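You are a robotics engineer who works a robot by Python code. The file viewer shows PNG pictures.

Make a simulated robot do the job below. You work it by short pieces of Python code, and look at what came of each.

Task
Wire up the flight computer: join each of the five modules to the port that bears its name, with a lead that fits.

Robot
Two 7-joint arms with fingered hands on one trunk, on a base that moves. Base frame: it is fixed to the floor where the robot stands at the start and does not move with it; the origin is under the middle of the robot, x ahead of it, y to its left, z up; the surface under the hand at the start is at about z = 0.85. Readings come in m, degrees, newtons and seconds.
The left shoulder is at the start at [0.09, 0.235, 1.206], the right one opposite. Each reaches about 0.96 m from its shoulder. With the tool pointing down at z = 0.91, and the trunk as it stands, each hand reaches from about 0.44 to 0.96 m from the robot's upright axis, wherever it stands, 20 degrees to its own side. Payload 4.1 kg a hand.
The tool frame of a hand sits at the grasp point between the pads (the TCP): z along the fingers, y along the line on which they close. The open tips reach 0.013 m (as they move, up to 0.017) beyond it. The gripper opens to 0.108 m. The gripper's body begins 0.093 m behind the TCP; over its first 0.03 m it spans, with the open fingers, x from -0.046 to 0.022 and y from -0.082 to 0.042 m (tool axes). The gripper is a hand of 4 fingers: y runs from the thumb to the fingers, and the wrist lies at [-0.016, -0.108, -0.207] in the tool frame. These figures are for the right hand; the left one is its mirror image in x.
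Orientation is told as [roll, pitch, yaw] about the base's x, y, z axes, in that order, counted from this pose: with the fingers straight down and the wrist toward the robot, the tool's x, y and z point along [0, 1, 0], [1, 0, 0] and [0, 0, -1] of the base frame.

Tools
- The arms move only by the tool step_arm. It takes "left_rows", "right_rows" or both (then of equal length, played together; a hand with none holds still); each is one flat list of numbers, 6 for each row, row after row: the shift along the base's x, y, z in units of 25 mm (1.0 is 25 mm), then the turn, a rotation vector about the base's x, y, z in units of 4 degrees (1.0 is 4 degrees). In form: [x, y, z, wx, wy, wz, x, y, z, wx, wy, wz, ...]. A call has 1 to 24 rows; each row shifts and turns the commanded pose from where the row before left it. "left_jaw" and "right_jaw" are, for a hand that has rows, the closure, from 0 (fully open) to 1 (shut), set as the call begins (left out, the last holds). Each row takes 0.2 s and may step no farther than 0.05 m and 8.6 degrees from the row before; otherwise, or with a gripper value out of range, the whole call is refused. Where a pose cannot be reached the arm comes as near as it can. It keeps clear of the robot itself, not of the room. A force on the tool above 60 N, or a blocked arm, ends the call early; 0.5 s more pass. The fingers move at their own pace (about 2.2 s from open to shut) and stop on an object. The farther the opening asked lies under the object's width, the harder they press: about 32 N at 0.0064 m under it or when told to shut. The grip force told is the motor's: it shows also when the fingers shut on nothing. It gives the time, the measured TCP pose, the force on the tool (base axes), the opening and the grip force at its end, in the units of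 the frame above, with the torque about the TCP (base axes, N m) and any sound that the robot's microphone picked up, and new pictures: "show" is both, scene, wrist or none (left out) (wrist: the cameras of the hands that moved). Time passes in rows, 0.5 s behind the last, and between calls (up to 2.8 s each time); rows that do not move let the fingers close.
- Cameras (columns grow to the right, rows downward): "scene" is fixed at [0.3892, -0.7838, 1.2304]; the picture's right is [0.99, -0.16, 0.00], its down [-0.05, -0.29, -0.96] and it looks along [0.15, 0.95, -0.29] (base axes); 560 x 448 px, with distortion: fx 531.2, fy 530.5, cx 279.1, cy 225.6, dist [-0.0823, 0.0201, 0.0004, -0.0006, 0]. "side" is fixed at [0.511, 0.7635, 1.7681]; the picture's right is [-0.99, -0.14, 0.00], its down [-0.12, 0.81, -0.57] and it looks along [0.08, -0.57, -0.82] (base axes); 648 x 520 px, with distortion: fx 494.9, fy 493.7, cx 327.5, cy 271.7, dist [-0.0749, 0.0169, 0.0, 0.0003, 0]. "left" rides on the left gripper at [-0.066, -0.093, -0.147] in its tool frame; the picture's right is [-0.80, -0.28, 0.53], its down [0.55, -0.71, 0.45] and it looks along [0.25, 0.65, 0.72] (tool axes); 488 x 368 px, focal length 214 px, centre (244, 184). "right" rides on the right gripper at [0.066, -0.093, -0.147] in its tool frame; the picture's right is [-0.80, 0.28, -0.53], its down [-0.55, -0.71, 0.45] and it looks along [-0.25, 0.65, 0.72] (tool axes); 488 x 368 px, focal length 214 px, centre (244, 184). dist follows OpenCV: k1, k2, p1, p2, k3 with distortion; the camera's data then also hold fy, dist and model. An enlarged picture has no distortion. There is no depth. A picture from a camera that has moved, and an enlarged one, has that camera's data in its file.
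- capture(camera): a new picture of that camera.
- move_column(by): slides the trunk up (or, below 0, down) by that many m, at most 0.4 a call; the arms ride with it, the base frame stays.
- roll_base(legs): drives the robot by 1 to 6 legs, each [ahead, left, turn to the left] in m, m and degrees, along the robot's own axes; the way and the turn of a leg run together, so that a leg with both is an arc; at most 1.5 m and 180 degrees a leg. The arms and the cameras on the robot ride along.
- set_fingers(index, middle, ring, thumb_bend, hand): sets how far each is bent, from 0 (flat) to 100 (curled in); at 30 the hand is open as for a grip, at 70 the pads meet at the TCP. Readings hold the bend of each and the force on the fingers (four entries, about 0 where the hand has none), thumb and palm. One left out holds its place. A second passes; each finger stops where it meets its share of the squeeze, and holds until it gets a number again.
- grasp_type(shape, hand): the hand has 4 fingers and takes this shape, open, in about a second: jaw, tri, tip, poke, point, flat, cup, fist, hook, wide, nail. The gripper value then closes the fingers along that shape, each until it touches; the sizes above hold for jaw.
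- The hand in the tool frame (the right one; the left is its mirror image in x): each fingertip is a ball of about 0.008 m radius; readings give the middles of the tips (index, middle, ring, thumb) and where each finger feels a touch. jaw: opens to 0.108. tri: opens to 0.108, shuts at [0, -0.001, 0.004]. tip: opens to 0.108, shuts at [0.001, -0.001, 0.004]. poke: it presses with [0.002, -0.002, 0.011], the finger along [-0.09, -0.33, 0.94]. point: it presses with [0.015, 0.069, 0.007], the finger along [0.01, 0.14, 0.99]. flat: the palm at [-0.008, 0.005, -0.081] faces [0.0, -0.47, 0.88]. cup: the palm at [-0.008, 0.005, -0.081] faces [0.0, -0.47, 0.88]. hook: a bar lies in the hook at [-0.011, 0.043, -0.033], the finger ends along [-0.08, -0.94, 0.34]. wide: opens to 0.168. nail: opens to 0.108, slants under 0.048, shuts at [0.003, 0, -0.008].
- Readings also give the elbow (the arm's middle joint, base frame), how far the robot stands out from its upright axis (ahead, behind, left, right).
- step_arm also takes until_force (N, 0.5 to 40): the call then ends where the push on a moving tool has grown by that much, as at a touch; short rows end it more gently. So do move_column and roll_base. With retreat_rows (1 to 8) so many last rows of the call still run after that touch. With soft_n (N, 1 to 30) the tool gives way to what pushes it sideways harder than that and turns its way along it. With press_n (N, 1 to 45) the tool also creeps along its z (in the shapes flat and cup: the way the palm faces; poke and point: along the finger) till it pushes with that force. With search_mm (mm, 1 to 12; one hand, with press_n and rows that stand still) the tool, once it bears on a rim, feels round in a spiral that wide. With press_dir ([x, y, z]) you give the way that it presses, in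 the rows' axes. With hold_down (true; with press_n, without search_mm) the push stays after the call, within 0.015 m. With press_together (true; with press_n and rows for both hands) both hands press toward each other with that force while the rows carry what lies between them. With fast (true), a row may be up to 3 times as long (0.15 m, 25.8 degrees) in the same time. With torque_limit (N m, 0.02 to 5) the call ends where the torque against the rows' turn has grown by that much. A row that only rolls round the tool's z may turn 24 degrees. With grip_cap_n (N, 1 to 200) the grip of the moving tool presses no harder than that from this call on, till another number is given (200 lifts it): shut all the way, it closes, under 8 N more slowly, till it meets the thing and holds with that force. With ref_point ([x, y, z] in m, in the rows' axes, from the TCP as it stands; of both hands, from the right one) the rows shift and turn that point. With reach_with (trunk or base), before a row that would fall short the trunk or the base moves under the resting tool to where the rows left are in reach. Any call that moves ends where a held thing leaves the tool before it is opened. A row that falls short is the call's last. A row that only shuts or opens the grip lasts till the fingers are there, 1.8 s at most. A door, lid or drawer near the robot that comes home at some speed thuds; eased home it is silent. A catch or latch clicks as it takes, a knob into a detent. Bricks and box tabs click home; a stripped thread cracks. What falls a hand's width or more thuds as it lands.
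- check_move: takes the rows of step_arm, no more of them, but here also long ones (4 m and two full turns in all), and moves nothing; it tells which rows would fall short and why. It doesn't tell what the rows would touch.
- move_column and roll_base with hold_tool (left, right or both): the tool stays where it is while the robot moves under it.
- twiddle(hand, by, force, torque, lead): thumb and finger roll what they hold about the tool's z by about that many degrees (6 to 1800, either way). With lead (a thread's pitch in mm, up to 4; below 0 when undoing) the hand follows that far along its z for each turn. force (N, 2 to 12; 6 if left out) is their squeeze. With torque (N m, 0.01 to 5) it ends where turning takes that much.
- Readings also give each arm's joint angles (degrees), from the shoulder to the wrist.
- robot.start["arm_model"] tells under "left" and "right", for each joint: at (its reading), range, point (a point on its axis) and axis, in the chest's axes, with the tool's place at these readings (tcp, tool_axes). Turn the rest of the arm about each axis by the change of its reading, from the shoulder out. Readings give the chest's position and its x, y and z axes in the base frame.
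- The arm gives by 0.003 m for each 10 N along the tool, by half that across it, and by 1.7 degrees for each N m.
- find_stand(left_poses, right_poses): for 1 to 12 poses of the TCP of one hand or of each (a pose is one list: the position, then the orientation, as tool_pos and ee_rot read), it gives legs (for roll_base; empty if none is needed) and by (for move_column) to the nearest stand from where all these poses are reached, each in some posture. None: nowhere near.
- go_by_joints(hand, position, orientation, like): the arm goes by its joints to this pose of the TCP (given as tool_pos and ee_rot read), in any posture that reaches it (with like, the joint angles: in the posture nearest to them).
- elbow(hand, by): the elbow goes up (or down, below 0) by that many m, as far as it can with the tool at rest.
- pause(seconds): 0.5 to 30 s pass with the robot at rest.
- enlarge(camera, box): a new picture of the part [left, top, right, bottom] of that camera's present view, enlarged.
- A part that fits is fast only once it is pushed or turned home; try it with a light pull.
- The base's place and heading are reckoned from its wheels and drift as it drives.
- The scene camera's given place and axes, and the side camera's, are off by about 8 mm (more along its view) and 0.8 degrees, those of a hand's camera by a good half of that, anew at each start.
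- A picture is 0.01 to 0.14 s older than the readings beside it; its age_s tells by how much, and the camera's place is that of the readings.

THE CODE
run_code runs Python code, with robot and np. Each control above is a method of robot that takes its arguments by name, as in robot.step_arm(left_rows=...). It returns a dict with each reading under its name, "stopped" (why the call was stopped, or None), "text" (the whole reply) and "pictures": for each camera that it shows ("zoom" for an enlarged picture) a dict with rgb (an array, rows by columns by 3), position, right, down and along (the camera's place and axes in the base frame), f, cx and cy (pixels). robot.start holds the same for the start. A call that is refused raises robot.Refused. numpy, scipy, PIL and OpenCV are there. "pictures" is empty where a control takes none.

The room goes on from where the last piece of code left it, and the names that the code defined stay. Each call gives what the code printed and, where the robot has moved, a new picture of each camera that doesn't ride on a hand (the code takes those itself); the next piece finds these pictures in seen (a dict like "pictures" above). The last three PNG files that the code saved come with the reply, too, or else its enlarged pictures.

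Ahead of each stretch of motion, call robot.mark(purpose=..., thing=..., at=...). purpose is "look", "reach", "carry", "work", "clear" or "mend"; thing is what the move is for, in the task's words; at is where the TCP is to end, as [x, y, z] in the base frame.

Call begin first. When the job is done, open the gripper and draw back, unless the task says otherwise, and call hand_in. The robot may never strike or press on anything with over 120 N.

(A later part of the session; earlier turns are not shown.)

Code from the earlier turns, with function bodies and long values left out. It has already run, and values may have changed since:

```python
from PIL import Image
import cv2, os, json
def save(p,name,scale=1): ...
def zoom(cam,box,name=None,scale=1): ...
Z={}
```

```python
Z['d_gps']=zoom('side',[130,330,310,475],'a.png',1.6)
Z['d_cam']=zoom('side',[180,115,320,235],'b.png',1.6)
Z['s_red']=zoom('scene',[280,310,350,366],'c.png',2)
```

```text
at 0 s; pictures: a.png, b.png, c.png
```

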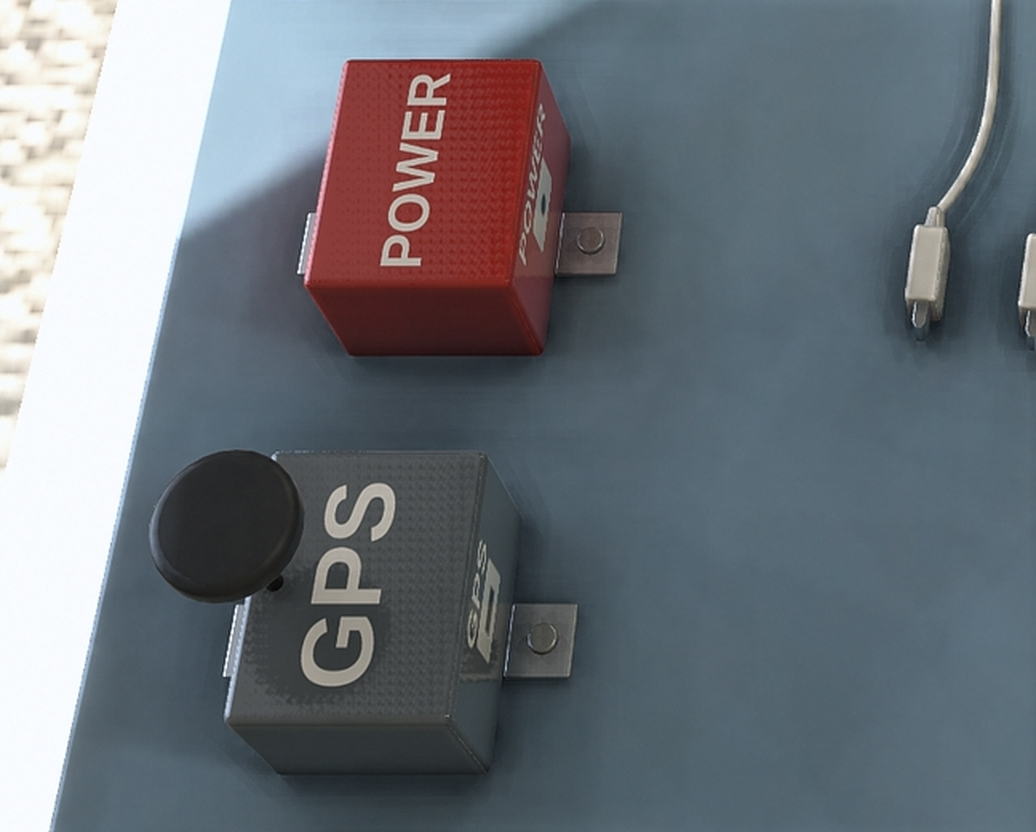

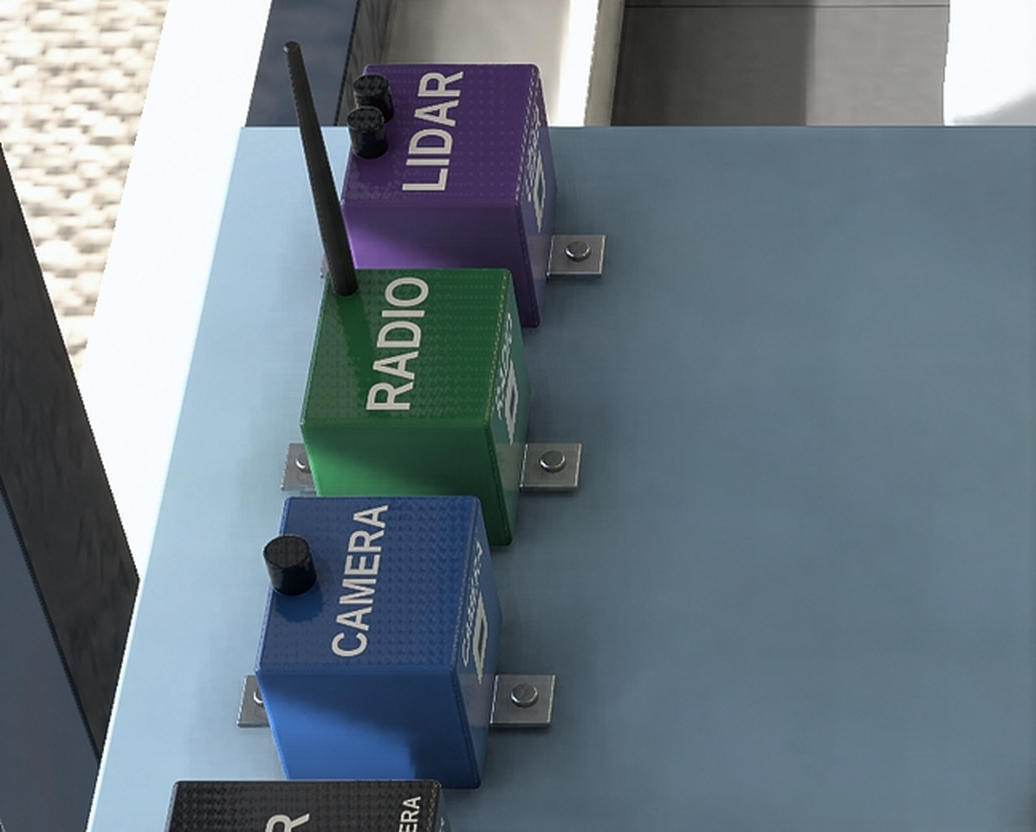

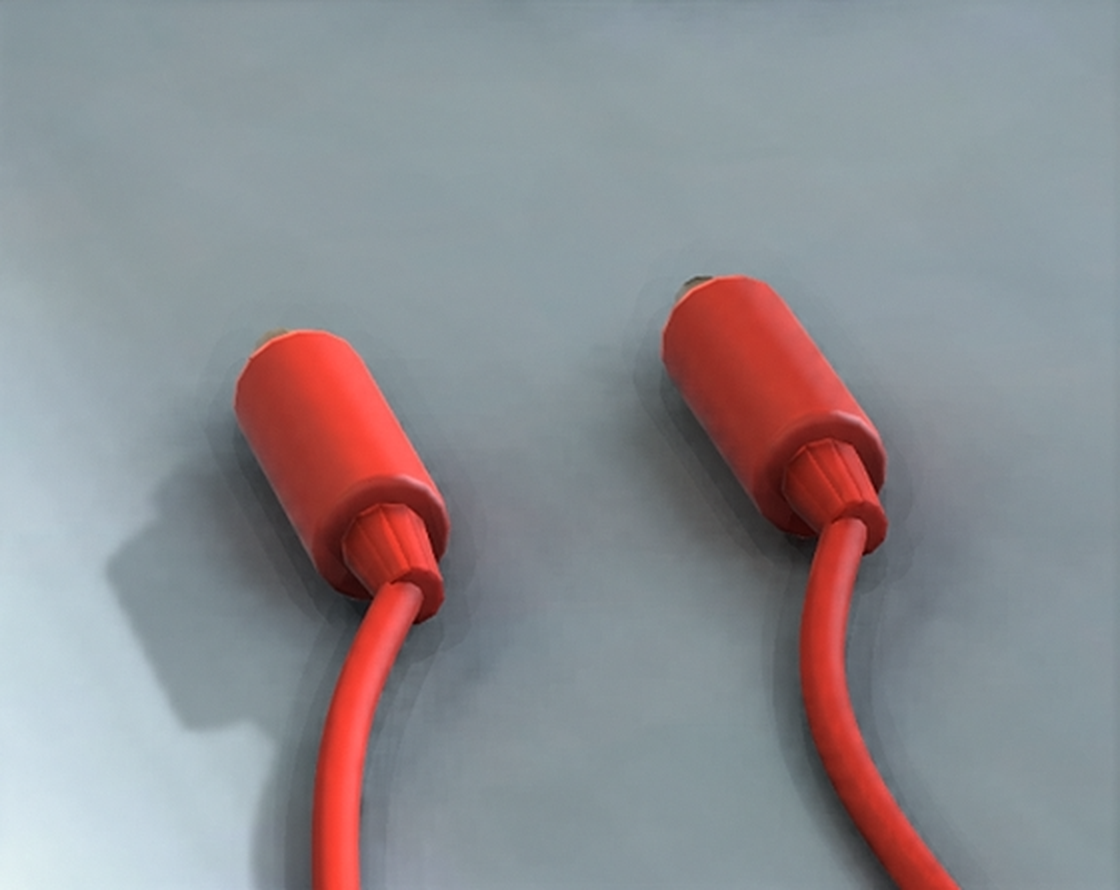

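```python
from scipy.spatial.transform import Rotation as Rot
from scipy.optimize import least_squares
np.set_printoptions(precision=4,suppress=True,linewidth=160)
camof={'s':'scene','d':'side','l':'left','r':'right'}
for k in Z: Z[k]['cam']=camof[k[0]]
OBS=[]
def add(pic,scale,**kw):
    for n,uv in kw.items(): OBS.append((pic,n,np.array(uv,float)/scale))
add('s_fc',2,fc_pow=(124,364),fc_gps=(240.5,437),fc_lid=(366,511),fc_rad=(499,591),fc_cam=(644,677),fc_s=(292,684),fc_tl=(205,683),fc_tr=(275,730))
add('s_cam',2,m_cam=(190,276),m_rad=(673,565),cam_s=(115,435),rad_s=(585,746),cam_tl=(27,432),cam_tr=(107,487),rad_tl=(480,738),rad_tr=(579,810))
add('s_pw',2,m_gps=(256,369),m_pow=(536,537),gps_s=(201,505),pow_s=(474,686),gps_tl=(138,508),gps_tr=(178,536),pow_tl=(405,687),pow_tr=(453,720),fc_pow=(869,735),fc_gps=(987,807))
add('l_fc',2,fc_pow=(262,612),fc_gps=(371,517),fc_lid=(480,420),fc_rad=(594,319),fc_cam=(710,216),fc_s=(547,497),fc_tl=(535,545),fc_tr=(598,493))
add('l_cam',2,m_cam=(371,538),m_rad=(694,252),cam_s=(420,621),rad_s=(733,343),cam_tl=(411,664),cam_tr=(469,613),rad_tl=(729,387),rad_tr=(794,332))
add('l_lid',2,m_lid=(595,229),lid_s=(641,373),lid_tl=(637,436),lid_tr=(733,351))
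add('r_fc',2,fc_gps=(182,367),fc_lid=(336,452),fc_rad=(481,532),fc_cam=(615,605),fc_s=(320,541),fc_tl=(260,543),fc_tr=(341,586))
add('r_cam',2,m_cam=(220,290),m_rad=(542,466),m_lid=(817,617),cam_s=(179,364),rad_s=(499,530),lid_s=(766,670),cam_tl=(136,371),cam_tr=(202,404),rad_tl=(461,540),rad_tr=(518,566),lid_tl=(738,682),lid_tr=(787,704))
add('d_fc',1.6,fc_s=(603,460),fc_tl=(633,495),fc_tr=(638,436),fc_pow=(525,634))
add('d_gps',1.6,pow_s=(590,239),pow_tl=(616,274),pow_tr=(622,212),gps_s=(542,637),gps_tl=(571,677),gps_tr=(577,604),m_pow=(543,204),m_gps=(489,611))
add('d_cam',1.6,lid_s=(578,249),rad_s=(552,459),cam_s=(524,693),lid_tl=(602,274),lid_tr=(604,235),rad_tl=(578,488),rad_tr=(581,444),cam_tl=(551,724),cam_tr=(555,675))
add('s_yel',2,yA=(706,355),yB=(352,396)); add('l_yel',2,yA=(320,313),yB=(554,466)); add('d_yr',1.6,yA=(279,688),yB=(452,691))
add('s_wh',2,wA=(701,278),wB=(442,294)); add('l_wh',2,wA=(320,307),wB=(388,496)); add('d_wh',1.6,wA=(279,381),wB=(488,399))
add('s_blk',2,k1=(944,292),k2=(723,296)); add('d_blk',1.6,k1=(179,287),k2=(373,339),k3=(682,504),k4=(888,538)); add('l_blk',2,k3=(336,284),k4=(391,646))
CORR={c:np.zeros(6) for c in ['scene','side','left','right']}
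def campose(p,corr=None):
    c=(corr or CORR)[p['cam']]
    R=np.array([p['right'],p['down'],p['along']]).T
    u,_,vt=np.linalg.svd(R); R=u@vt
    return np.array(p['position'])+R@c[:3], R@Rot.from_rotvec(c[3:]).as_matrix()
def proj(p,P,corr=None):
    t,R=campose(p,corr); q=(np.asarray(P)-t)@R
    x=q[...,0]/q[...,2]; y=q[...,1]/q[...,2]
    if 'dist' in p:
        k1,k2,p1,p2,k3=p['dist']; r2=x*x+y*y; s=1+k1*r2+k2*r2*r2
        x,y=x*s+2*p1*x*y+p2*(r2+2*x*x), y*s+p1*(r2+2*y*y)+2*p2*x*y
    return np.stack([p['f']*x+p['cx'],p.get('fy',p['f'])*y+p['cy']],-1)
def ray(p,uv,corr=None):
    t,R=campose(p,corr)
    x=(uv[0]-p['cx'])/p['f']; y=(uv[1]-p['cy'])/p.get('fy',p['f'])
    if 'dist' in p:
        x,y=cv2.undistortPoints(np.array([[[x,y]]],float),np.eye(3),np.array(p['dist'],float))[0,0]
    d=R@np.array([x,y,1.]); return t,d/np.linalg.norm(d)
def tri(rays):
    A=np.zeros((3,3));b=np.zeros(3)
    for t,d in rays:
        M=np.eye(3)-np.outer(d,d);A+=M;b+=M@t
    return np.linalg.solve(A,b)
def onplane(p,uv,n=(0,0,1),c=0.85,scale=1):
    t,d=ray(p,np.array(uv)/scale); n=np.array(n,float)
    return t+d*(c-n@t)/(n@d)
def BA(verbose=True):
    names=sorted({o[1] for o in OBS}); idx={n:i for i,n in enumerate(names)}
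    P0=np.array([tri([ray(Z[o[0]],o[2]) for o in OBS if o[1]==n]) for n in names])
    cams=list(CORR)
    sig={'scene':(.006,.010),'side':(.006,.010),'left':(.0035,.006),'right':(.0035,.006)}
    def res(x):
        corr={c:x[6*i:6*i+6] for i,c in enumerate(cams)}; P=x[26:].reshape(-1,3)
        r=[]
        for pic,n,uv in OBS: r+=list((proj(Z[pic],P[idx[n]],corr)-uv)/0.8)
        for c in cams: r+=list(corr[c][:3]/sig[c][0])+list(corr[c][3:]/sig[c][1])
        for n in names:
            if n.endswith('_tl') or n.endswith('_tr'): r.append((P[idx[n],2]-x[24])/0.0003)
            if n.startswith('m_') or n in('fc_pow','fc_gps','fc_lid','fc_rad','fc_cam'): r.append((P[idx[n],2]-x[25])/0.0003)
        return np.array(r)
    x0=np.r_[np.concatenate([CORR[c] for c in cams]),0.852,0.88,P0.ravel()]
    s=least_squares(res,x0,x_scale=0.01,loss='soft_l1')
    for i,c in enumerate(cams): CORR[c]=s.x[6*i:6*i+6]
    P={n:s.x[26:].reshape(-1,3)[idx[n]] for n in names}
    if verbose:
        for c in cams: print(c,CORR[c][:3]*1000,np.degrees(CORR[c][3:]))
        print('z',s.x[24:26],'rms',np.sqrt(np.mean(s.fun[:2*len(OBS)]**2))*0.8)
        for (pic,n,uv) in OBS:
            e=proj(Z[pic],P[n])-uv
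            if np.linalg.norm(e)>2: print('  big',pic,n,e)
    return P
PT=BA()
for n in PT: print(n,PT[n])
```

```text
scene [ -7.1726 -10.7068  -1.1443] [-0.3461 -0.568   0.181 ]
side [ 7.662  -1.5739 -3.1438] [ 0.2718 -0.0972 -0.0657]
left [1.6458 0.7764 4.4935] [-0.0761  0.0977  0.2058]
right [ 0.9706 -1.8173  1.4915] [ 0.0201  0.8392 -0.1265]
z [0.8604 0.8924] rms 0.38730080148397683
cam_s [ 0.8088 -0.0151  0.8636]
cam_tl [ 0.7977 -0.0052  0.8604]
cam_tr [ 0.8014 -0.0278  0.8603]
fc_cam [0.8041 0.1002 0.8925]
fc_gps [0.7864 0.224  0.8923]
fc_lid [0.7925 0.1831 0.8923]
fc_pow [0.7803 0.265  0.8926]
fc_rad [0.7981 0.1415 0.8924]
fc_s [0.7807 0.1807 0.8632]
fc_tl [0.7694 0.1907 0.8604]
fc_tr [0.7729 0.1678 0.8603]
gps_s [0.7296 0.5336 0.8632]
gps_tl [0.718  0.5437 0.8603]
gps_tr [0.7215 0.5209 0.8603]
k1 [0.5153 0.4825 0.8739]
k2 [0.476  0.4872 0.8737]
k3 [0.414  0.5104 0.8752]
k4 [0.3744 0.5112 0.8757]
lid_s [ 0.8427 -0.2504  0.8638]
lid_tl [ 0.8315 -0.2409  0.8604]
lid_tr [ 0.8356 -0.2639  0.8603]
m_cam [ 0.8205 -0.0138  0.8923]
m_gps [0.7412 0.5354 0.8924]
m_lid [ 0.8544 -0.2495  0.8924]
m_pow [0.761  0.398  0.8925]
m_rad [ 0.8374 -0.1314  0.8925]
pow_s [0.7493 0.3965 0.8633]
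pow_tl [0.7382 0.4067 0.8604]
pow_tr [0.7414 0.3837 0.8605]
rad_s [ 0.8261 -0.1328  0.8636]
rad_tl [ 0.8147 -0.123   0.8605]
rad_tr [ 0.8179 -0.1457  0.8604]
wA [0.6274 0.3936 0.8777]
wB [0.5879 0.3916 0.8778]
yA [0.602  0.0154 0.8725]
yB [0.5626 0.011  0.8727]
at 0 s; pictures: none, as the robot has not moved
```

```python
S={n:PT[n] for n in PT if n.startswith('m_') or n in('fc_pow','fc_gps','fc_lid','fc_rad','fc_cam')}
A=np.array(list(S.values())); c=A.mean(0); u,s,vt=np.linalg.svd(A[:,:2]-c[:2]); tdir=np.r_[vt[0]*np.sign(vt[0][1]),0]; ndir=np.array([tdir[1],-tdir[0],0])
print(tdir,ndir,np.degrees(np.arctan2(ndir[1],ndir[0])))
for n in S: print(n,(S[n]-c)@ndir,(S[n]-S['fc_lid'])@tdir)
def rectify(p,O,ex,ey,w,h,res):
    xs=(np.arange(int(w/res))+.5)*res-w/2; ys=(np.arange(int(h/res))+.5)*res-h/2
    P=O+xs[None,:,None]*ex+ys[:,None,None]*ey
    uv=proj(p,P)-0.5
    return cv2.remap(np.asarray(p['rgb']).astype(np.uint8),uv[...,0].astype(np.float32),uv[...,1].astype(np.float32),cv2.INTER_CUBIC)
ez=np.array([0,0,1.])
rows=[]
for lst in [[('s_fc','fc_pow'),('s_fc','fc_gps'),('s_fc','fc_lid'),('s_fc','fc_rad'),('s_fc','fc_cam')],[('l_fc','fc_pow'),('l_fc','fc_gps'),('l_fc','fc_lid'),('l_fc','fc_rad'),('l_fc','fc_cam')],[('s_pw','m_pow'),('s_pw','m_gps'),('l_lid','m_lid'),('s_cam','m_rad'),('s_cam','m_cam')]]:
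    rows.append(np.hstack([rectify(Z[a],S[b],-tdir,-ez,0.03,0.03,0.000125) for a,b in lst]))
Image.fromarray(np.vstack(rows)).save('a.png')
# top view
Z['d_all']=zoom('side',[140,110,470,500])
im=rectify(Z['d_all'],np.array([0.6,0.15,0.862]),-tdir,-ndir,1.1,0.6,0.001)
Image.fromarray(im).save('b.png')
```

```text
[-0.1427  0.9898  0.    ] [0.9898 0.1427 0.    ] 8.202636368908857
fc_cam -2.779741586953368e-08 -0.0837646906452401
fc_gps 0.00018610440184780596 0.04134270355468819
fc_lid 0.00033953242250005434 0.0
fc_pow -1.9256943929006444e-05 0.08280650754227352
fc_rad -2.5146294067284706e-05 -0.04203411222349146
m_cam -1.9652266118170852e-05 -0.1989245678473773
m_gps -9.370989587839054e-05 0.35599060804547494
m_lid -0.0001221801028756358 -0.4370807917618593
m_pow -0.00020411336423468903 0.21710891248288616
m_rad -4.155015982936377e-05 -0.31778431950649755
Traceback (most recent call last):
  File "code10", line 18, in <module>
    im=rectify(Z['d_all'],np.array([0.6,0.15,0.862]),-tdir,-ndir,1.1,0.6,0.001)
  File "code10", line 9, in rectify
    uv=proj(p,P)-0.5
       ~~~~^^^^^
  File "code9", line 31, in proj
    t,R=campose(p,corr); q=(np.asarray(P)-t)@R
        ~~~~~~~^^^^^^^^
  File "code9", line 26, in campose
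    c=(corr or CORR)[p['cam']]
                     ~^^^^^^^
KeyError: 'cam'
at 0 s; pictures: a.png
```

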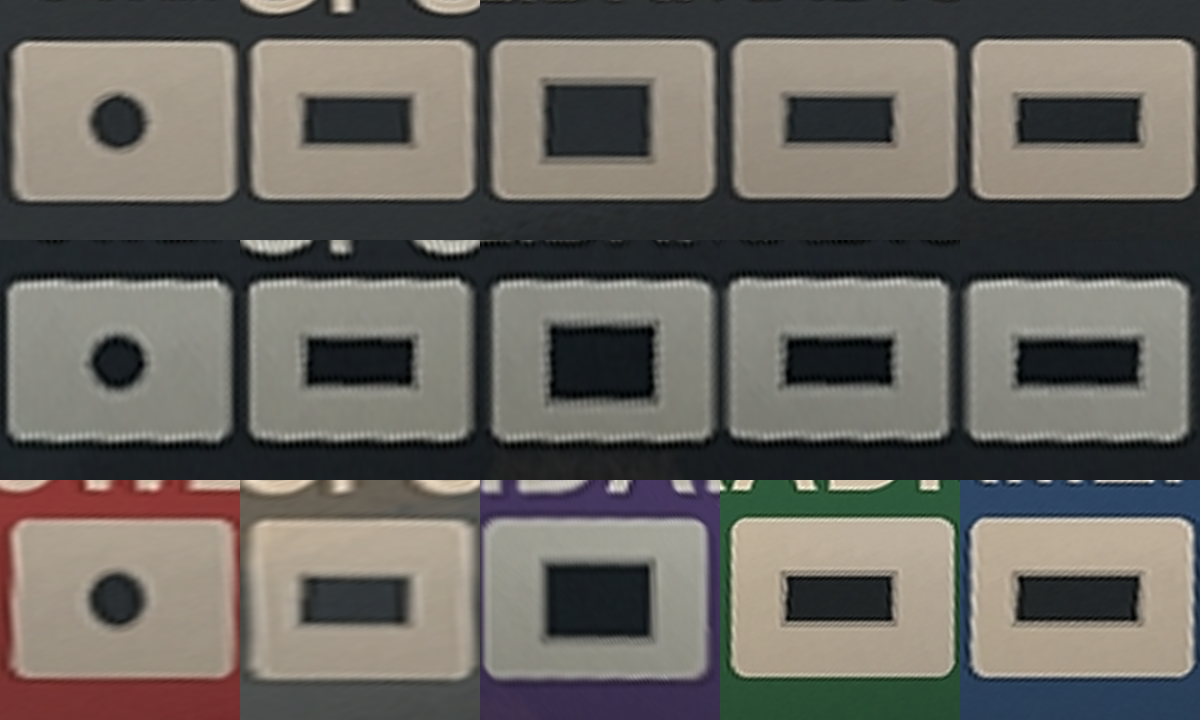

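```python
def zoom(cam,box,name=None,scale=1):
    z=robot.enlarge(camera=cam,box=[int(b) for b in box])['pictures']['zoom']; z['cam']=cam
    if name: save(z,name,scale)
    return z
Z['d_all']['cam']='side'
from PIL import ImageDraw
def topview(p,name,z=0.862,O=(0.6,0.15),w=1.1,h=0.6,res=0.001,grid=0.05):
    O=np.array([O[0],O[1],z]); ey_=np.array([-1.,0,0]); ex_=np.array([0,-1.,0])
    im=Image.fromarray(rectify(p,O,ex_,ey_,w,h,res)); d=ImageDraw.Draw(im)
    for y in np.arange(np.ceil((O[1]-w/2)/grid)*grid,O[1]+w/2,grid):
        u=(O[1]-y+w/2)/res; d.line([(u,0),(u,8)],fill=(255,255,0)); d.text((u+2,8),'%.2f'%y,fill=(255,255,0))
    for x in np.arange(np.ceil((O[0]-h/2)/grid)*grid,O[0]+h/2,grid):
        v=(O[0]-x+h/2)/res; d.line([(0,v),(8,v)],fill=(255,255,0)); d.text((10,v-5),'%.2f'%x,fill=(255,255,0))
        for y in np.arange(np.ceil((O[1]-w/2)/grid)*grid,O[1]+w/2,grid):
            u=(O[1]-y+w/2)/res; d.point([(u,v),(u+1,v),(u,v+1),(u+1,v+1)],fill=(255,255,0))
    if name: im.save(name)
    return im
topview(Z['d_all'],'b.png')
ims=[]
for pic,n in [('d_blk','k1'),('d_blk','k2'),('d_blk','k3'),('d_blk','k4'),('d_wh','wA'),('d_wh','wB'),('d_yr','yA'),('d_yr','yB')]:
    ims.append(rectify(Z[pic],PT[n],-tdir,-ndir,0.07,0.03,0.000125))
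Image.fromarray(np.vstack([np.hstack(ims[i:i+2]) for i in range(0,8,2)])).save('a.png')
print(onplane(Z['d_yr'],(557,308),c=0.865,scale=1.6),onplane(Z['d_yr'],(725,312),c=0.865,scale=1.6))
```

```text
[ 0.552  -0.1205  0.865 ] [ 0.5111 -0.125   0.865 ]
at 0 s; pictures: b.png, a.png
```

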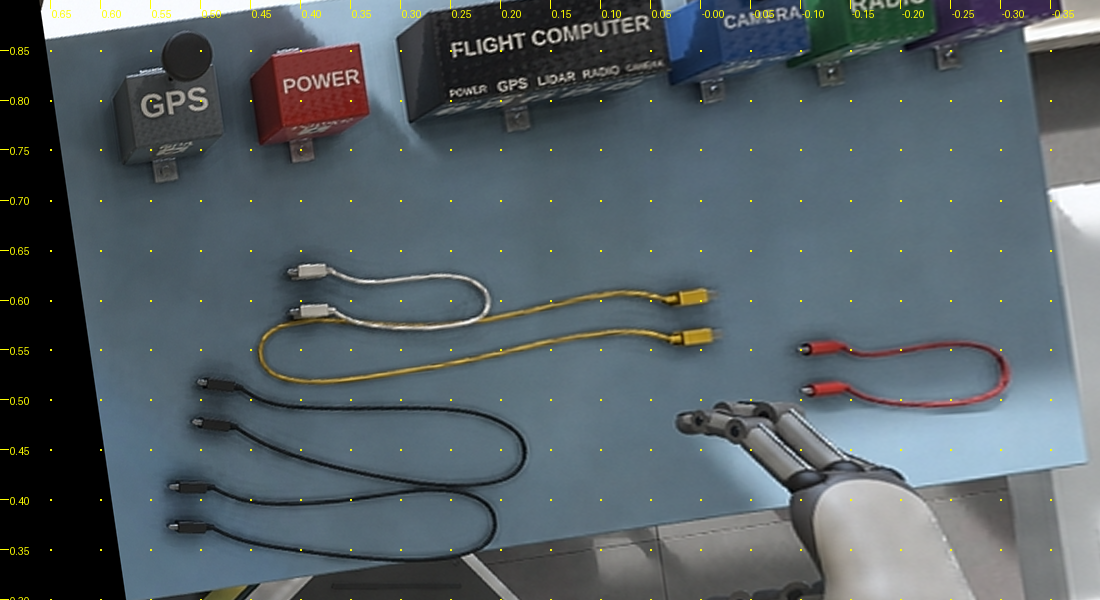

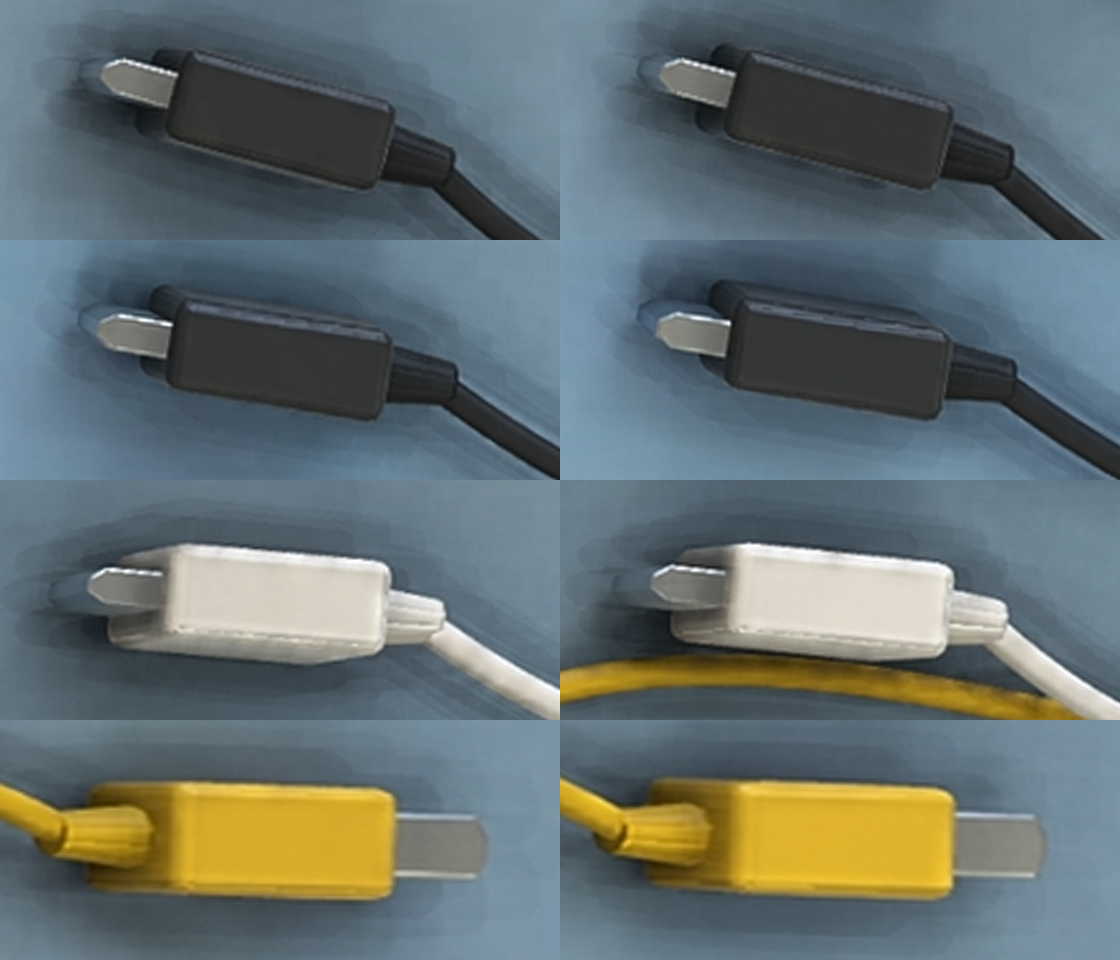

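```python
Z['s_rh']=zoom('scene',[290,40,450,168],'a.png',2)
Z['d_rh']=zoom('side',[300,0,440,112],'b.png',1.6)
Z['d_base']=zoom('side',[380,280,648,495],'c.png',1.6)
```

```text
at 0 s; pictures: a.png, b.png, c.png
```

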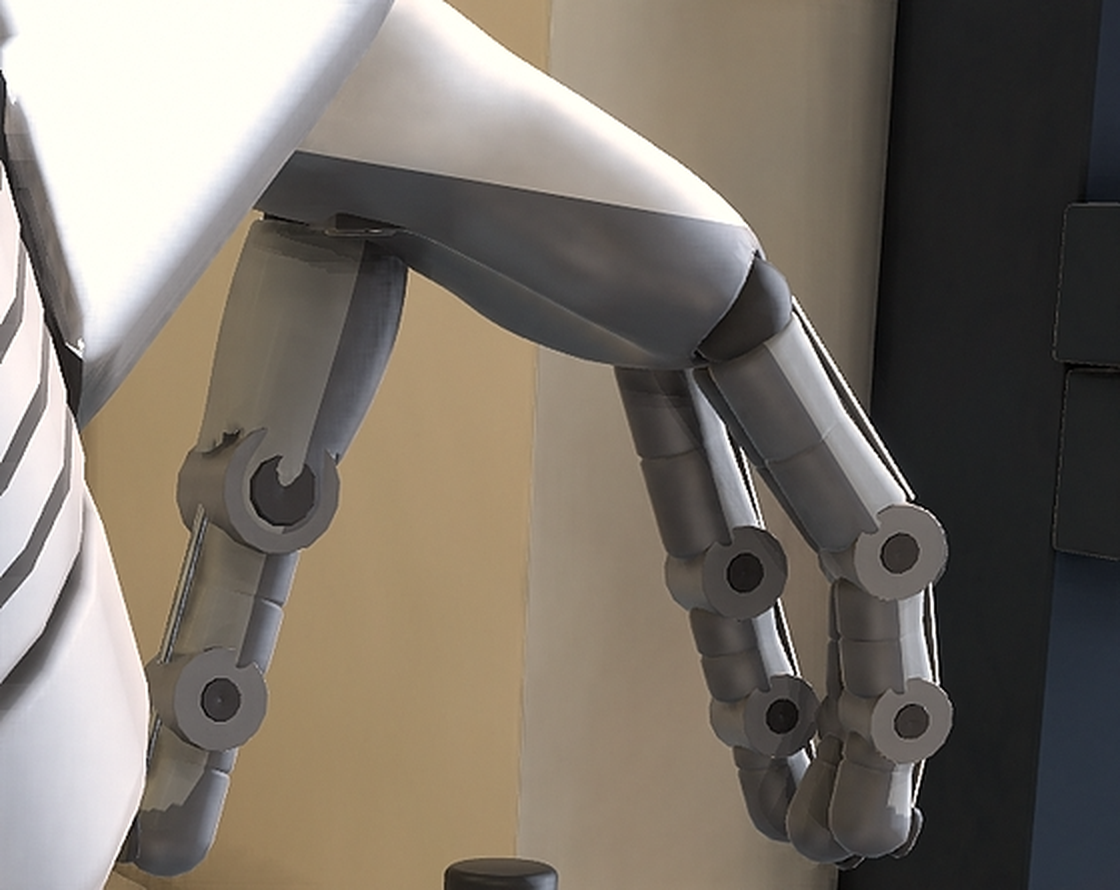

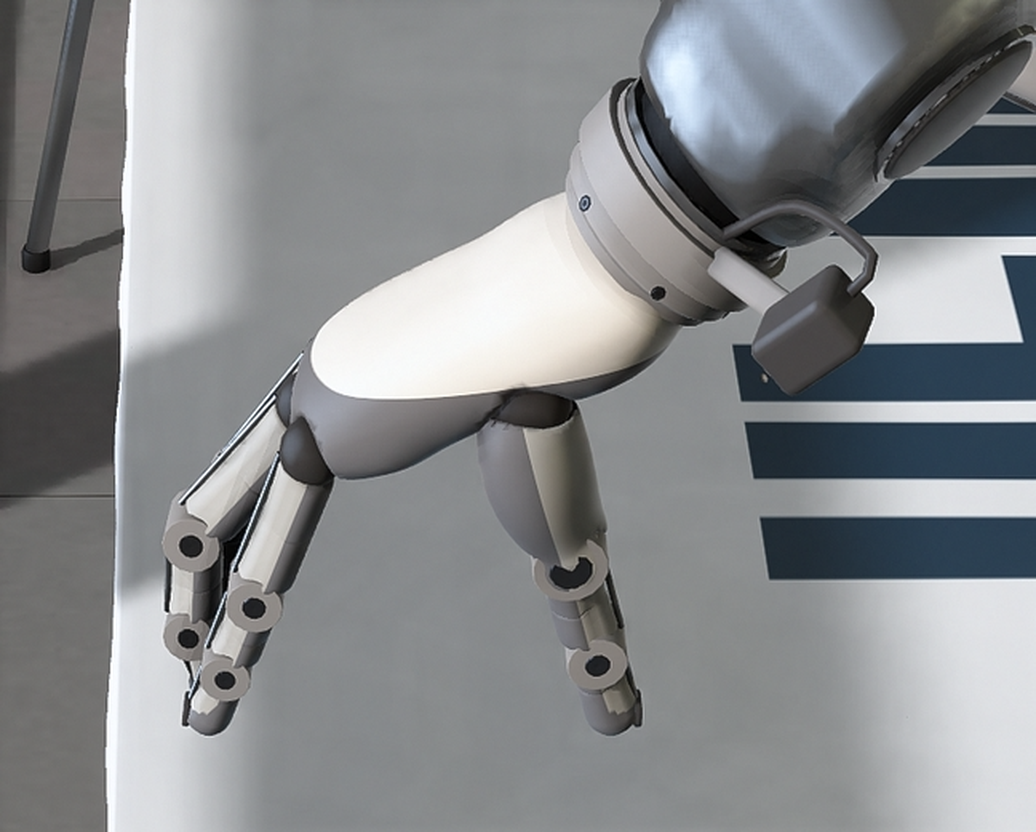

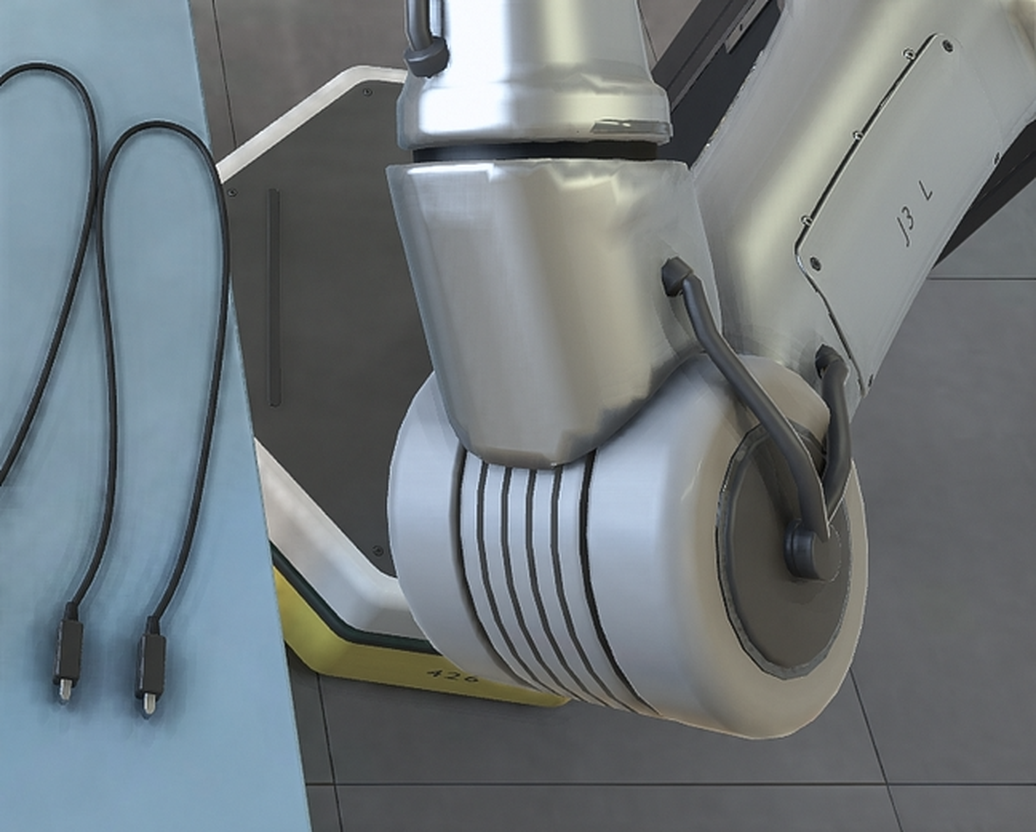

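```python
AM=robot.start['arm_model']
R0T=np.array([[0,1,0],[1,0,0],[0,0,-1.]]).T
def rpy2R(r): return Rot.from_euler('xyz',r,degrees=True).as_matrix()@R0T
def R2rpy(R): return Rot.from_matrix(R@R0T.T).as_euler('xyz',degrees=True)
def rv(axis,deg): a=np.array(axis,float); return Rot.from_rotvec(a/np.linalg.norm(a)*np.radians(deg)).as_matrix()
def _rod(a,t):
    K=np.array([[0,-a[2],a[1]],[a[2],0,-a[0]],[-a[1],a[0],0]]); return np.eye(3)+np.sin(t)*K+(1-np.cos(t))*K@K
MOD={h:dict(at=np.array(AM[h]['at']),rg=np.array(AM[h]['range']),pt=np.array(AM[h]['point']),ax=np.array([np.array(a)/np.linalg.norm(a) for a in AM[h]['axis']]),tcp=np.array(AM[h]['tcp']),R=np.array(AM[h]['tool_axes']).T) for h in AM}
def fk(h,q,chest):
    m=MOD[h]; R=chest[1].copy(); t=chest[0].copy(); pts=[];axs=[]
    for i in range(7):
        pts.append(R@m['pt'][i]+t); axs.append(R@m['ax'][i])
        Ri=_rod(m['ax'][i],np.radians(q[i]-m['at'][i])); t=t+R@(m['pt'][i]-Ri@m['pt'][i]); R=R@Ri
    return R@m['tcp']+t,R@m['R'],np.array(pts),np.array(axs)
def chest_of(r): return (np.array(r['chest position'],float),np.array(r['chest axes'],float).T)
def ik(h,p,R,chest,q0,iters=60,center=0.02):
    m=MOD[h]; q=np.array(q0,float); lo=m['rg'][:,0]+2; hi=m['rg'][:,1]-2; mid=(lo+hi)/2; half=(hi-lo)/2
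    for it in range(iters):
        pp,RR,pts,axs=fk(h,q,chest)
        e=np.r_[p-pp,0.2*Rot.from_matrix(R@RR.T).as_rotvec()]
        J=np.vstack([np.cross(axs,pp-pts).T,0.2*axs.T])
        g=-center*((q-mid)/half)**5*(it<iters-10)*5
        free=np.ones(7)
        for _ in range(3):
            Jf=J*free; Jp=Jf.T@np.linalg.inv(Jf@Jf.T+1e-4*np.eye(6))
            dq=Jp@e+(np.diag(free)-Jp@Jf)@g
            dq*=min(1,0.3/(np.abs(dq).max()+1e-9))
            qn=q+np.degrees(dq); bad=((qn<lo)&(dq<0)&(q<lo+0.01))|((qn>hi)&(dq>0)&(q>hi-0.01))
            if not bad.any(): break
            free[bad]=0
        q=np.clip(qn,lo,hi)
    pp,RR,pts,axs=fk(h,q,chest)
    return q,np.linalg.norm(p-pp),np.degrees(np.linalg.norm(Rot.from_matrix(R@RR.T).as_rotvec())),pts
CH0=chest_of(robot.start)
for h in MOD: print(h,fk(h,MOD[h]['at'],CH0)[0],R2rpy(fk(h,MOD[h]['at'],CH0)[1]))
def graspR(h,u,side,lean,roll=0):
    # u: plug's forward direction; side 'i': index side toward the tip, 'r': ring side toward the tip; lean: wrist back from the tip
    u=np.array(u,float);u/=np.linalg.norm(u); sg=(1 if h=='right' else -1)*(1 if side=='i' else -1)
    x=sg*u; z=-(ez-u*u[2]); z/=np.linalg.norm(z); y=np.cross(z,x); R=np.array([x,y,z]).T
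    return rv(u,roll)@rv(np.cross(u,ez),lean)@R
def track(h,poses,chest,q0,n=8):
    q=np.array(q0,float); p0,Ra,_,_=fk(h,q,chest); out=[]
    for p,R in poses:
        w=Rot.from_matrix(R@Ra.T).as_rotvec()
        for s in np.linspace(0,1,n+1)[1:]:
            q,e,a,pts=ik(h,p0+(p-p0)*s,Rot.from_rotvec(w*s).as_matrix()@Ra,chest,q,iters=25)
        out.append((q.copy(),e,a,pts)); p0,Ra=p,R
    return out
for h,side,lean in [('right','i',0),('right','i',20),('right','i',35),('left','r',45),('left','i',20),('right','r',45)]:
    print(h,side,lean)
    for dz in (0,-0.08):
        ch=(CH0[0]+[0,0,dz],CH0[1]); s=''
        for n in ['m_gps','m_pow','fc_pow','fc_lid','fc_cam','m_cam','m_rad','m_lid']:
            q,e,a,pts=track(h,[(S[n]-0.018*ndir,graspR(h,ndir,side,lean))],ch,MOD[h]['at'])[0]
            s+=' %s:%.0f/%.0f'%(n,e*1000,a)
        print('   ',dz,s)
```

```text
left [0.4215 0.2373 1.1718] [ 0.     -0.1604  0.0058]
right [ 0.5752 -0.1658  1.1301] [ 0.0115 -0.1375  0.0286]
right i 0
    0  m_gps:190/49 m_pow:119/35 fc_pow:74/23 fc_lid:105/8 fc_cam:71/6 m_cam:37/3 m_rad:51/8 m_lid:5/2
    -0.08  m_gps:177/47 m_pow:222/13 fc_pow:133/10 fc_lid:96/8 fc_cam:63/5 m_cam:30/3 m_rad:5/2 m_lid:2/1
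right i 20
    0  m_gps:170/41 m_pow:100/29 fc_pow:114/5 fc_lid:62/4 fc_cam:25/2 m_cam:0/0 m_rad:0/0 m_lid:0/0
    -0.08  m_gps:158/40 m_pow:96/29 fc_pow:96/6 fc_lid:50/3 fc_cam:9/3 m_cam:0/0 m_rad:0/0 m_lid:0/0
right i 35
    0  m_gps:184/36 m_pow:91/26 fc_pow:45/15 fc_lid:36/1 fc_cam:0/0 m_cam:0/0 m_rad:0/0 m_lid:0/0
    -0.08  m_gps:164/37 m_pow:91/28 fc_pow:33/10 fc_lid:22/2 fc_cam:0/0 m_cam:0/0 m_rad:0/0 m_lid:0/0
left r 45
    0  m_gps:0/0 m_pow:0/0 fc_pow:0/0 fc_lid:0/0 fc_cam:0/0 m_cam:0/0 m_rad:0/0 m_lid:23/11
    -0.08  m_gps:0/0 m_pow:0/0 fc_pow:0/0 fc_lid:0/0 fc_cam:0/0 m_cam:0/0 m_rad:0/0 m_lid:27/13
left i 20
    0  m_gps:0/0 m_pow:0/0 fc_pow:0/0 fc_lid:0/0 fc_cam:0/0 m_cam:30/3 m_rad:93/7 m_lid:170/13
    -0.08  m_gps:0/0 m_pow:0/0 fc_pow:0/0 fc_lid:0/0 fc_cam:0/0 m_cam:17/3 m_rad:85/7 m_lid:160/12
right r 45
    0  m_gps:106/19 m_pow:40/8 fc_pow:0/0 fc_lid:0/0 fc_cam:0/0 m_cam:0/0 m_rad:0/0 m_lid:0/0
    -0.08  m_gps:91/19 m_pow:28/6 fc_pow:0/0 fc_lid:0/0 fc_cam:0/0 m_cam:0/0 m_rad:0/0 m_lid:0/0
at 0 s; pictures: none, as the robot has not moved
```

```python
ST=robot.start
def cur(h,r=None):
    r=r or ST; return np.array(r[h+'_tool_pos'],float),rpy2R(r[h+'_ee_rot'])
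def longrows(p0,Ra,poses):
    rows=[]
    for p,R in poses:
        rows+=list((p-p0)/0.025)+list(np.degrees(Rot.from_matrix(R@Ra.T).as_rotvec())/4); p0,Ra=p,R
    return [float(x) for x in rows]
def chk(h,poses,base=(0,0,0),dz=0):
    Rb=rv(ez,base[2]); tb=np.array([base[0],base[1],dz])
    poses=[(Rb.T@(p-tb),Rb.T@R) for p,R in poses]
    r=robot.check_move(**{h+'_rows':longrows(*cur(h),poses)})
    return r
ey=np.array([0,1.,0]); ex=np.array([1.,0,0])
ZT=0.858
def pick_pose(h,P,u,lean,side='i'): return (np.array([P[0],P[1],ZT+0.012]),graspR(h,u,side,lean))
def ins_pose(h,n,lean,back=0.018,side='i'): return (S[n]-back*ndir+0.005*ez,graspR(h,ndir,side,lean))
r=chk('right',[pick_pose('right',PT['wA'],ey,20),ins_pose('right','fc_cam',20,0.05),ins_pose('right','fc_cam',20)])
print(r.keys()); print(r['text'])
r=chk('right',[pick_pose('right',PT['wA'],ey,20),ins_pose('right','fc_cam',20,0.05),ins_pose('right','fc_cam',20)],base=(-0.02,0.25,8.2))
print(r['text'])
Z['s_under']=zoom('scene',[140,260,375,448],'a.png',2)
Z['l_under']=zoom('left',[280,230,488,368],'b.png',2)
```

```text
dict_keys(['stopped', 'text', 'right hand would fall short', 'right fingertips at the last pose, as now bent (base frame)', 'pictures'])
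right hand would fall short: row 1, 3 (row 1: the arm would meet the robot's body; short by 0.006 m and 0.0 degrees; the last pose is in reach with the trunk moved by -0.1 m; with reach_with the robot looks for a place from which the rows are in reach)
right fingertips at the last pose, as now bent (base frame): [[0.804, 0.037, 0.896], [0.786, 0.034, 0.89], [0.768, 0.031, 0.887], [0.771, 0.156, 0.893]]
every row is in reach
right fingertips at the last pose, as now bent (base frame): [[0.785, -0.328, 0.896], [0.767, -0.329, 0.89], [0.749, -0.329, 0.887], [0.77, -0.206, 0.893]]
at 0 s; pictures: scene, side, a.png, b.png
```

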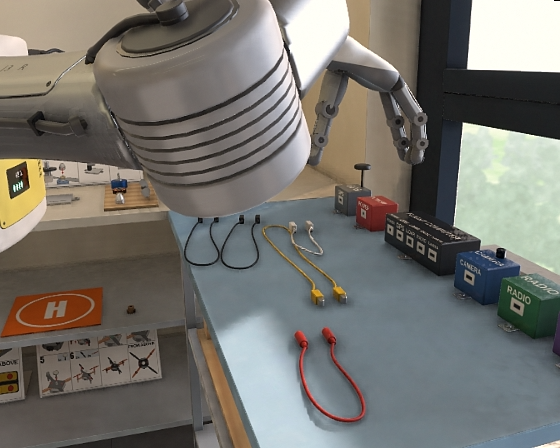

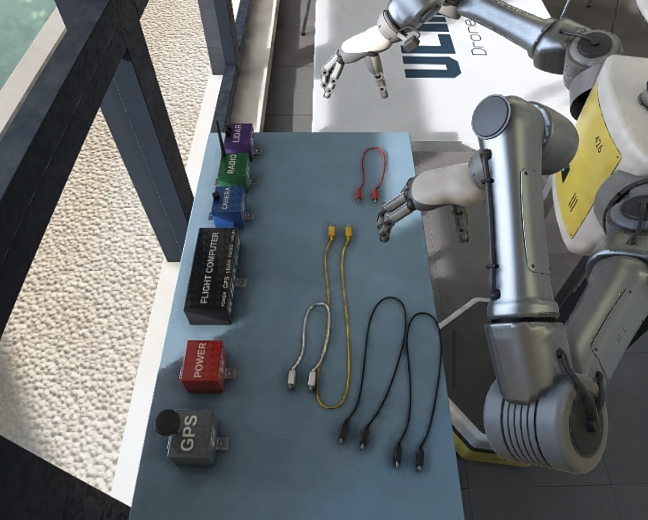

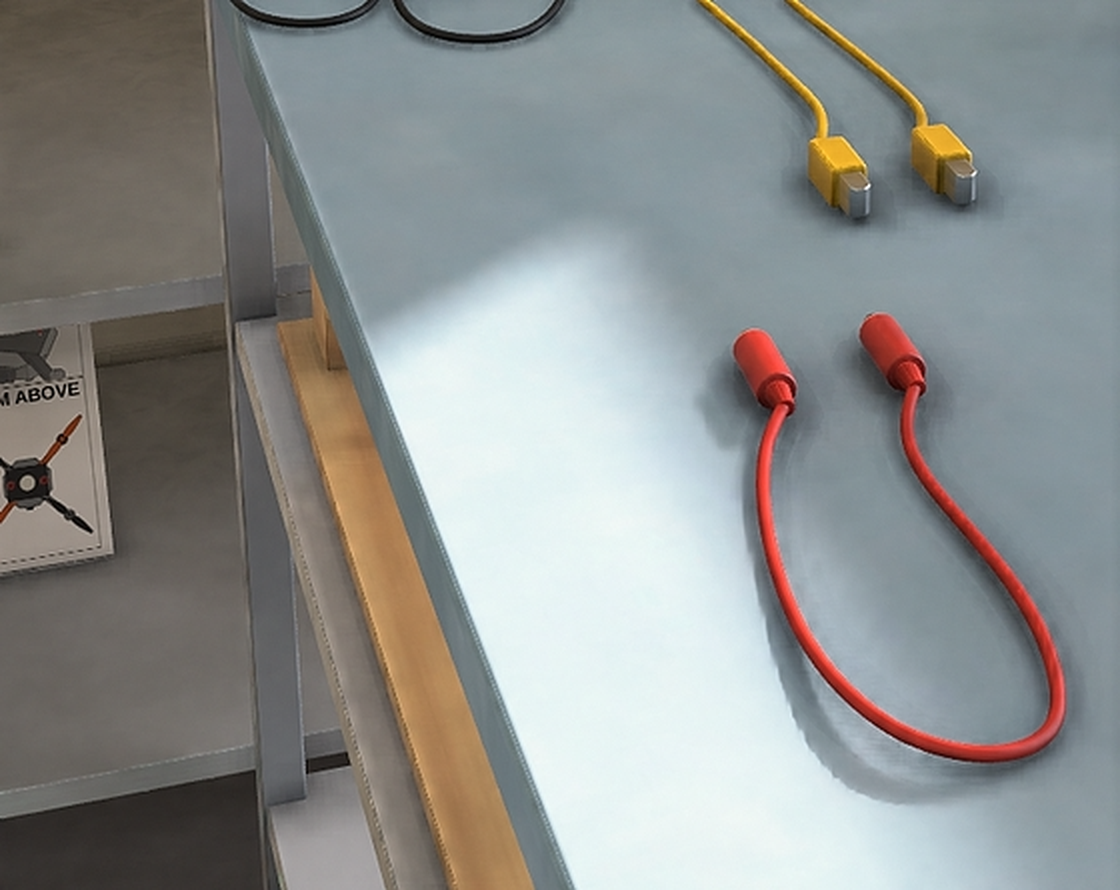

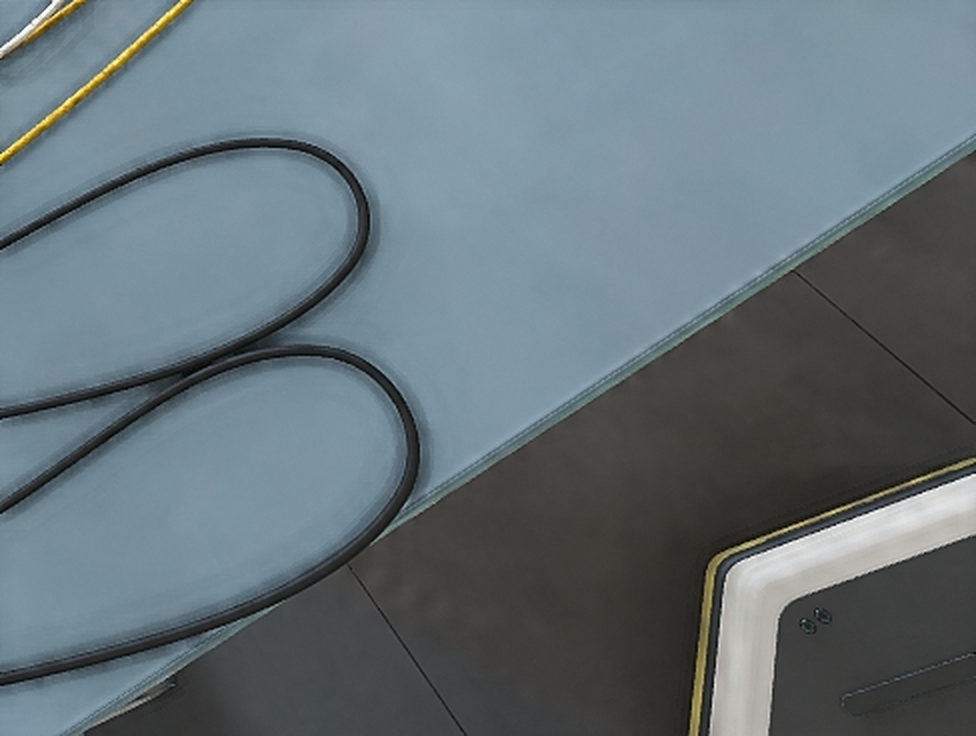

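```python
for zz in (0.2,0.3,0.4): print(zz,onplane(Z['l_under'],(705,560),c=zz,scale=2),onplane(Z['l_under'],(976,458),c=zz,scale=2), onplane(Z['d_base'],(315,672),c=zz,scale=1.6), onplane(Z['d_base'],(565,705),c=zz,scale=1.6))
print('edge',onplane(Z['l_under'],(976,135),c=ZT,scale=2)@ndir,onplane(Z['l_under'],(80,736),c=ZT,scale=2)@ndir)
print('shelf',[ (zz,round(onplane(Z['s_under'],(270,810),c=zz,scale=2)@ndir,3),round(onplane(Z['s_under'],(270,810),c=zz,scale=2)@tdir,3)) for zz in (0.1,0.2,0.3,0.4)])
def chestat(n,t,head,dz):
    Rb=rv(ez,head); return (n*ndir+t*tdir+Rb@np.array([0.0048,0,1.1937+dz]),Rb@CH0[1])
N0=S['fc_lid']@ndir
for h in ('right','left'):
  sg=1 if h=='right' else -1
  for lean in (20,30):
    for head in (8.2,8.2+sg*15):
        ch=chestat(0,0,head,-0.1); s=''
        for t in np.arange(-0.6,0.31,0.1)*sg:
            p=(N0-0.018)*ndir+t*tdir+0.897*ez
            q,e,a,pts=track(h,[(p,graspR(h,ndir,'i',lean))],ch,MOD[h]['at'],n=5)[0]
            s+=' %.1f:%.0f/%.0f'%(t,e*1000,a)
        print(h,lean,head,s)
```

```text
0.2 [0.2715 0.1236 0.2   ] [ 0.2715 -0.0633  0.2   ] [0.1433 0.3094 0.2   ] [-0.0598  0.3064  0.2   ]
0.3 [0.2773 0.128  0.3   ] [ 0.2772 -0.0421  0.3   ] [0.1663 0.3382 0.3   ] [-0.024   0.3354  0.3   ]
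0.4 [0.283  0.1324 0.4   ] [ 0.283  -0.0209  0.4   ] [0.1892 0.3671 0.4   ] [0.0118 0.3645 0.4   ]
edge 0.37587352810398805 0.373170219014908
shelf [(0.1, np.float64(0.412), np.float64(0.618)), (0.2, np.float64(0.399), np.float64(0.491)), (0.3, np.float64(0.386), np.float64(0.364)), (0.4, np.float64(0.374), np.float64(0.238))]
right 20 8.2  -0.6:0/0 -0.5:0/0 -0.4:0/0 -0.3:0/0 -0.2:0/0 -0.1:0/0 -0.0:0/0 0.1:33/2 0.2:84/6 0.3:150/10
right 20 23.2  -0.6:0/0 -0.5:0/0 -0.4:0/0 -0.3:0/0 -0.2:0/0 -0.1:0/0 -0.0:0/0 0.1:0/0 0.2:32/3 0.3:85/7
right 30 8.2  -0.6:0/0 -0.5:0/0 -0.4:0/0 -0.3:0/0 -0.2:0/0 -0.1:0/0 -0.0:0/0 0.1:15/2 0.2:68/6 0.3:142/7
right 30 23.2  -0.6:0/0 -0.5:0/0 -0.4:0/0 -0.3:0/0 -0.2:0/0 -0.1:0/0 -0.0:0/0 0.1:0/0 0.2:14/1 0.3:71/6
left 20 8.2  0.6:0/0 0.5:0/0 0.4:0/0 0.3:0/0 0.2:0/0 0.1:0/0 0.0:0/0 -0.1:34/3 -0.2:83/6 -0.3:143/10
left 20 -6.800000000000001  0.6:0/0 0.5:0/0 0.4:0/0 0.3:0/0 0.2:0/0 0.1:0/0 0.0:0/0 -0.1:0/0 -0.2:30/2 -0.3:83/7
left 30 8.2  0.6:0/0 0.5:0/0 0.4:0/0 0.3:0/0 0.2:0/0 0.1:0/0 0.0:0/0 -0.1:57/9 -0.2:67/5 -0.3:132/9
left 30 -6.800000000000001  0.6:0/0 0.5:0/0 0.4:0/0 0.3:0/0 0.2:0/0 0.1:0/0 0.0:0/0 -0.1:0/0 -0.2:34/6 -0.3:70/6
at 0 s; pictures: none, as the robot has not moved
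```

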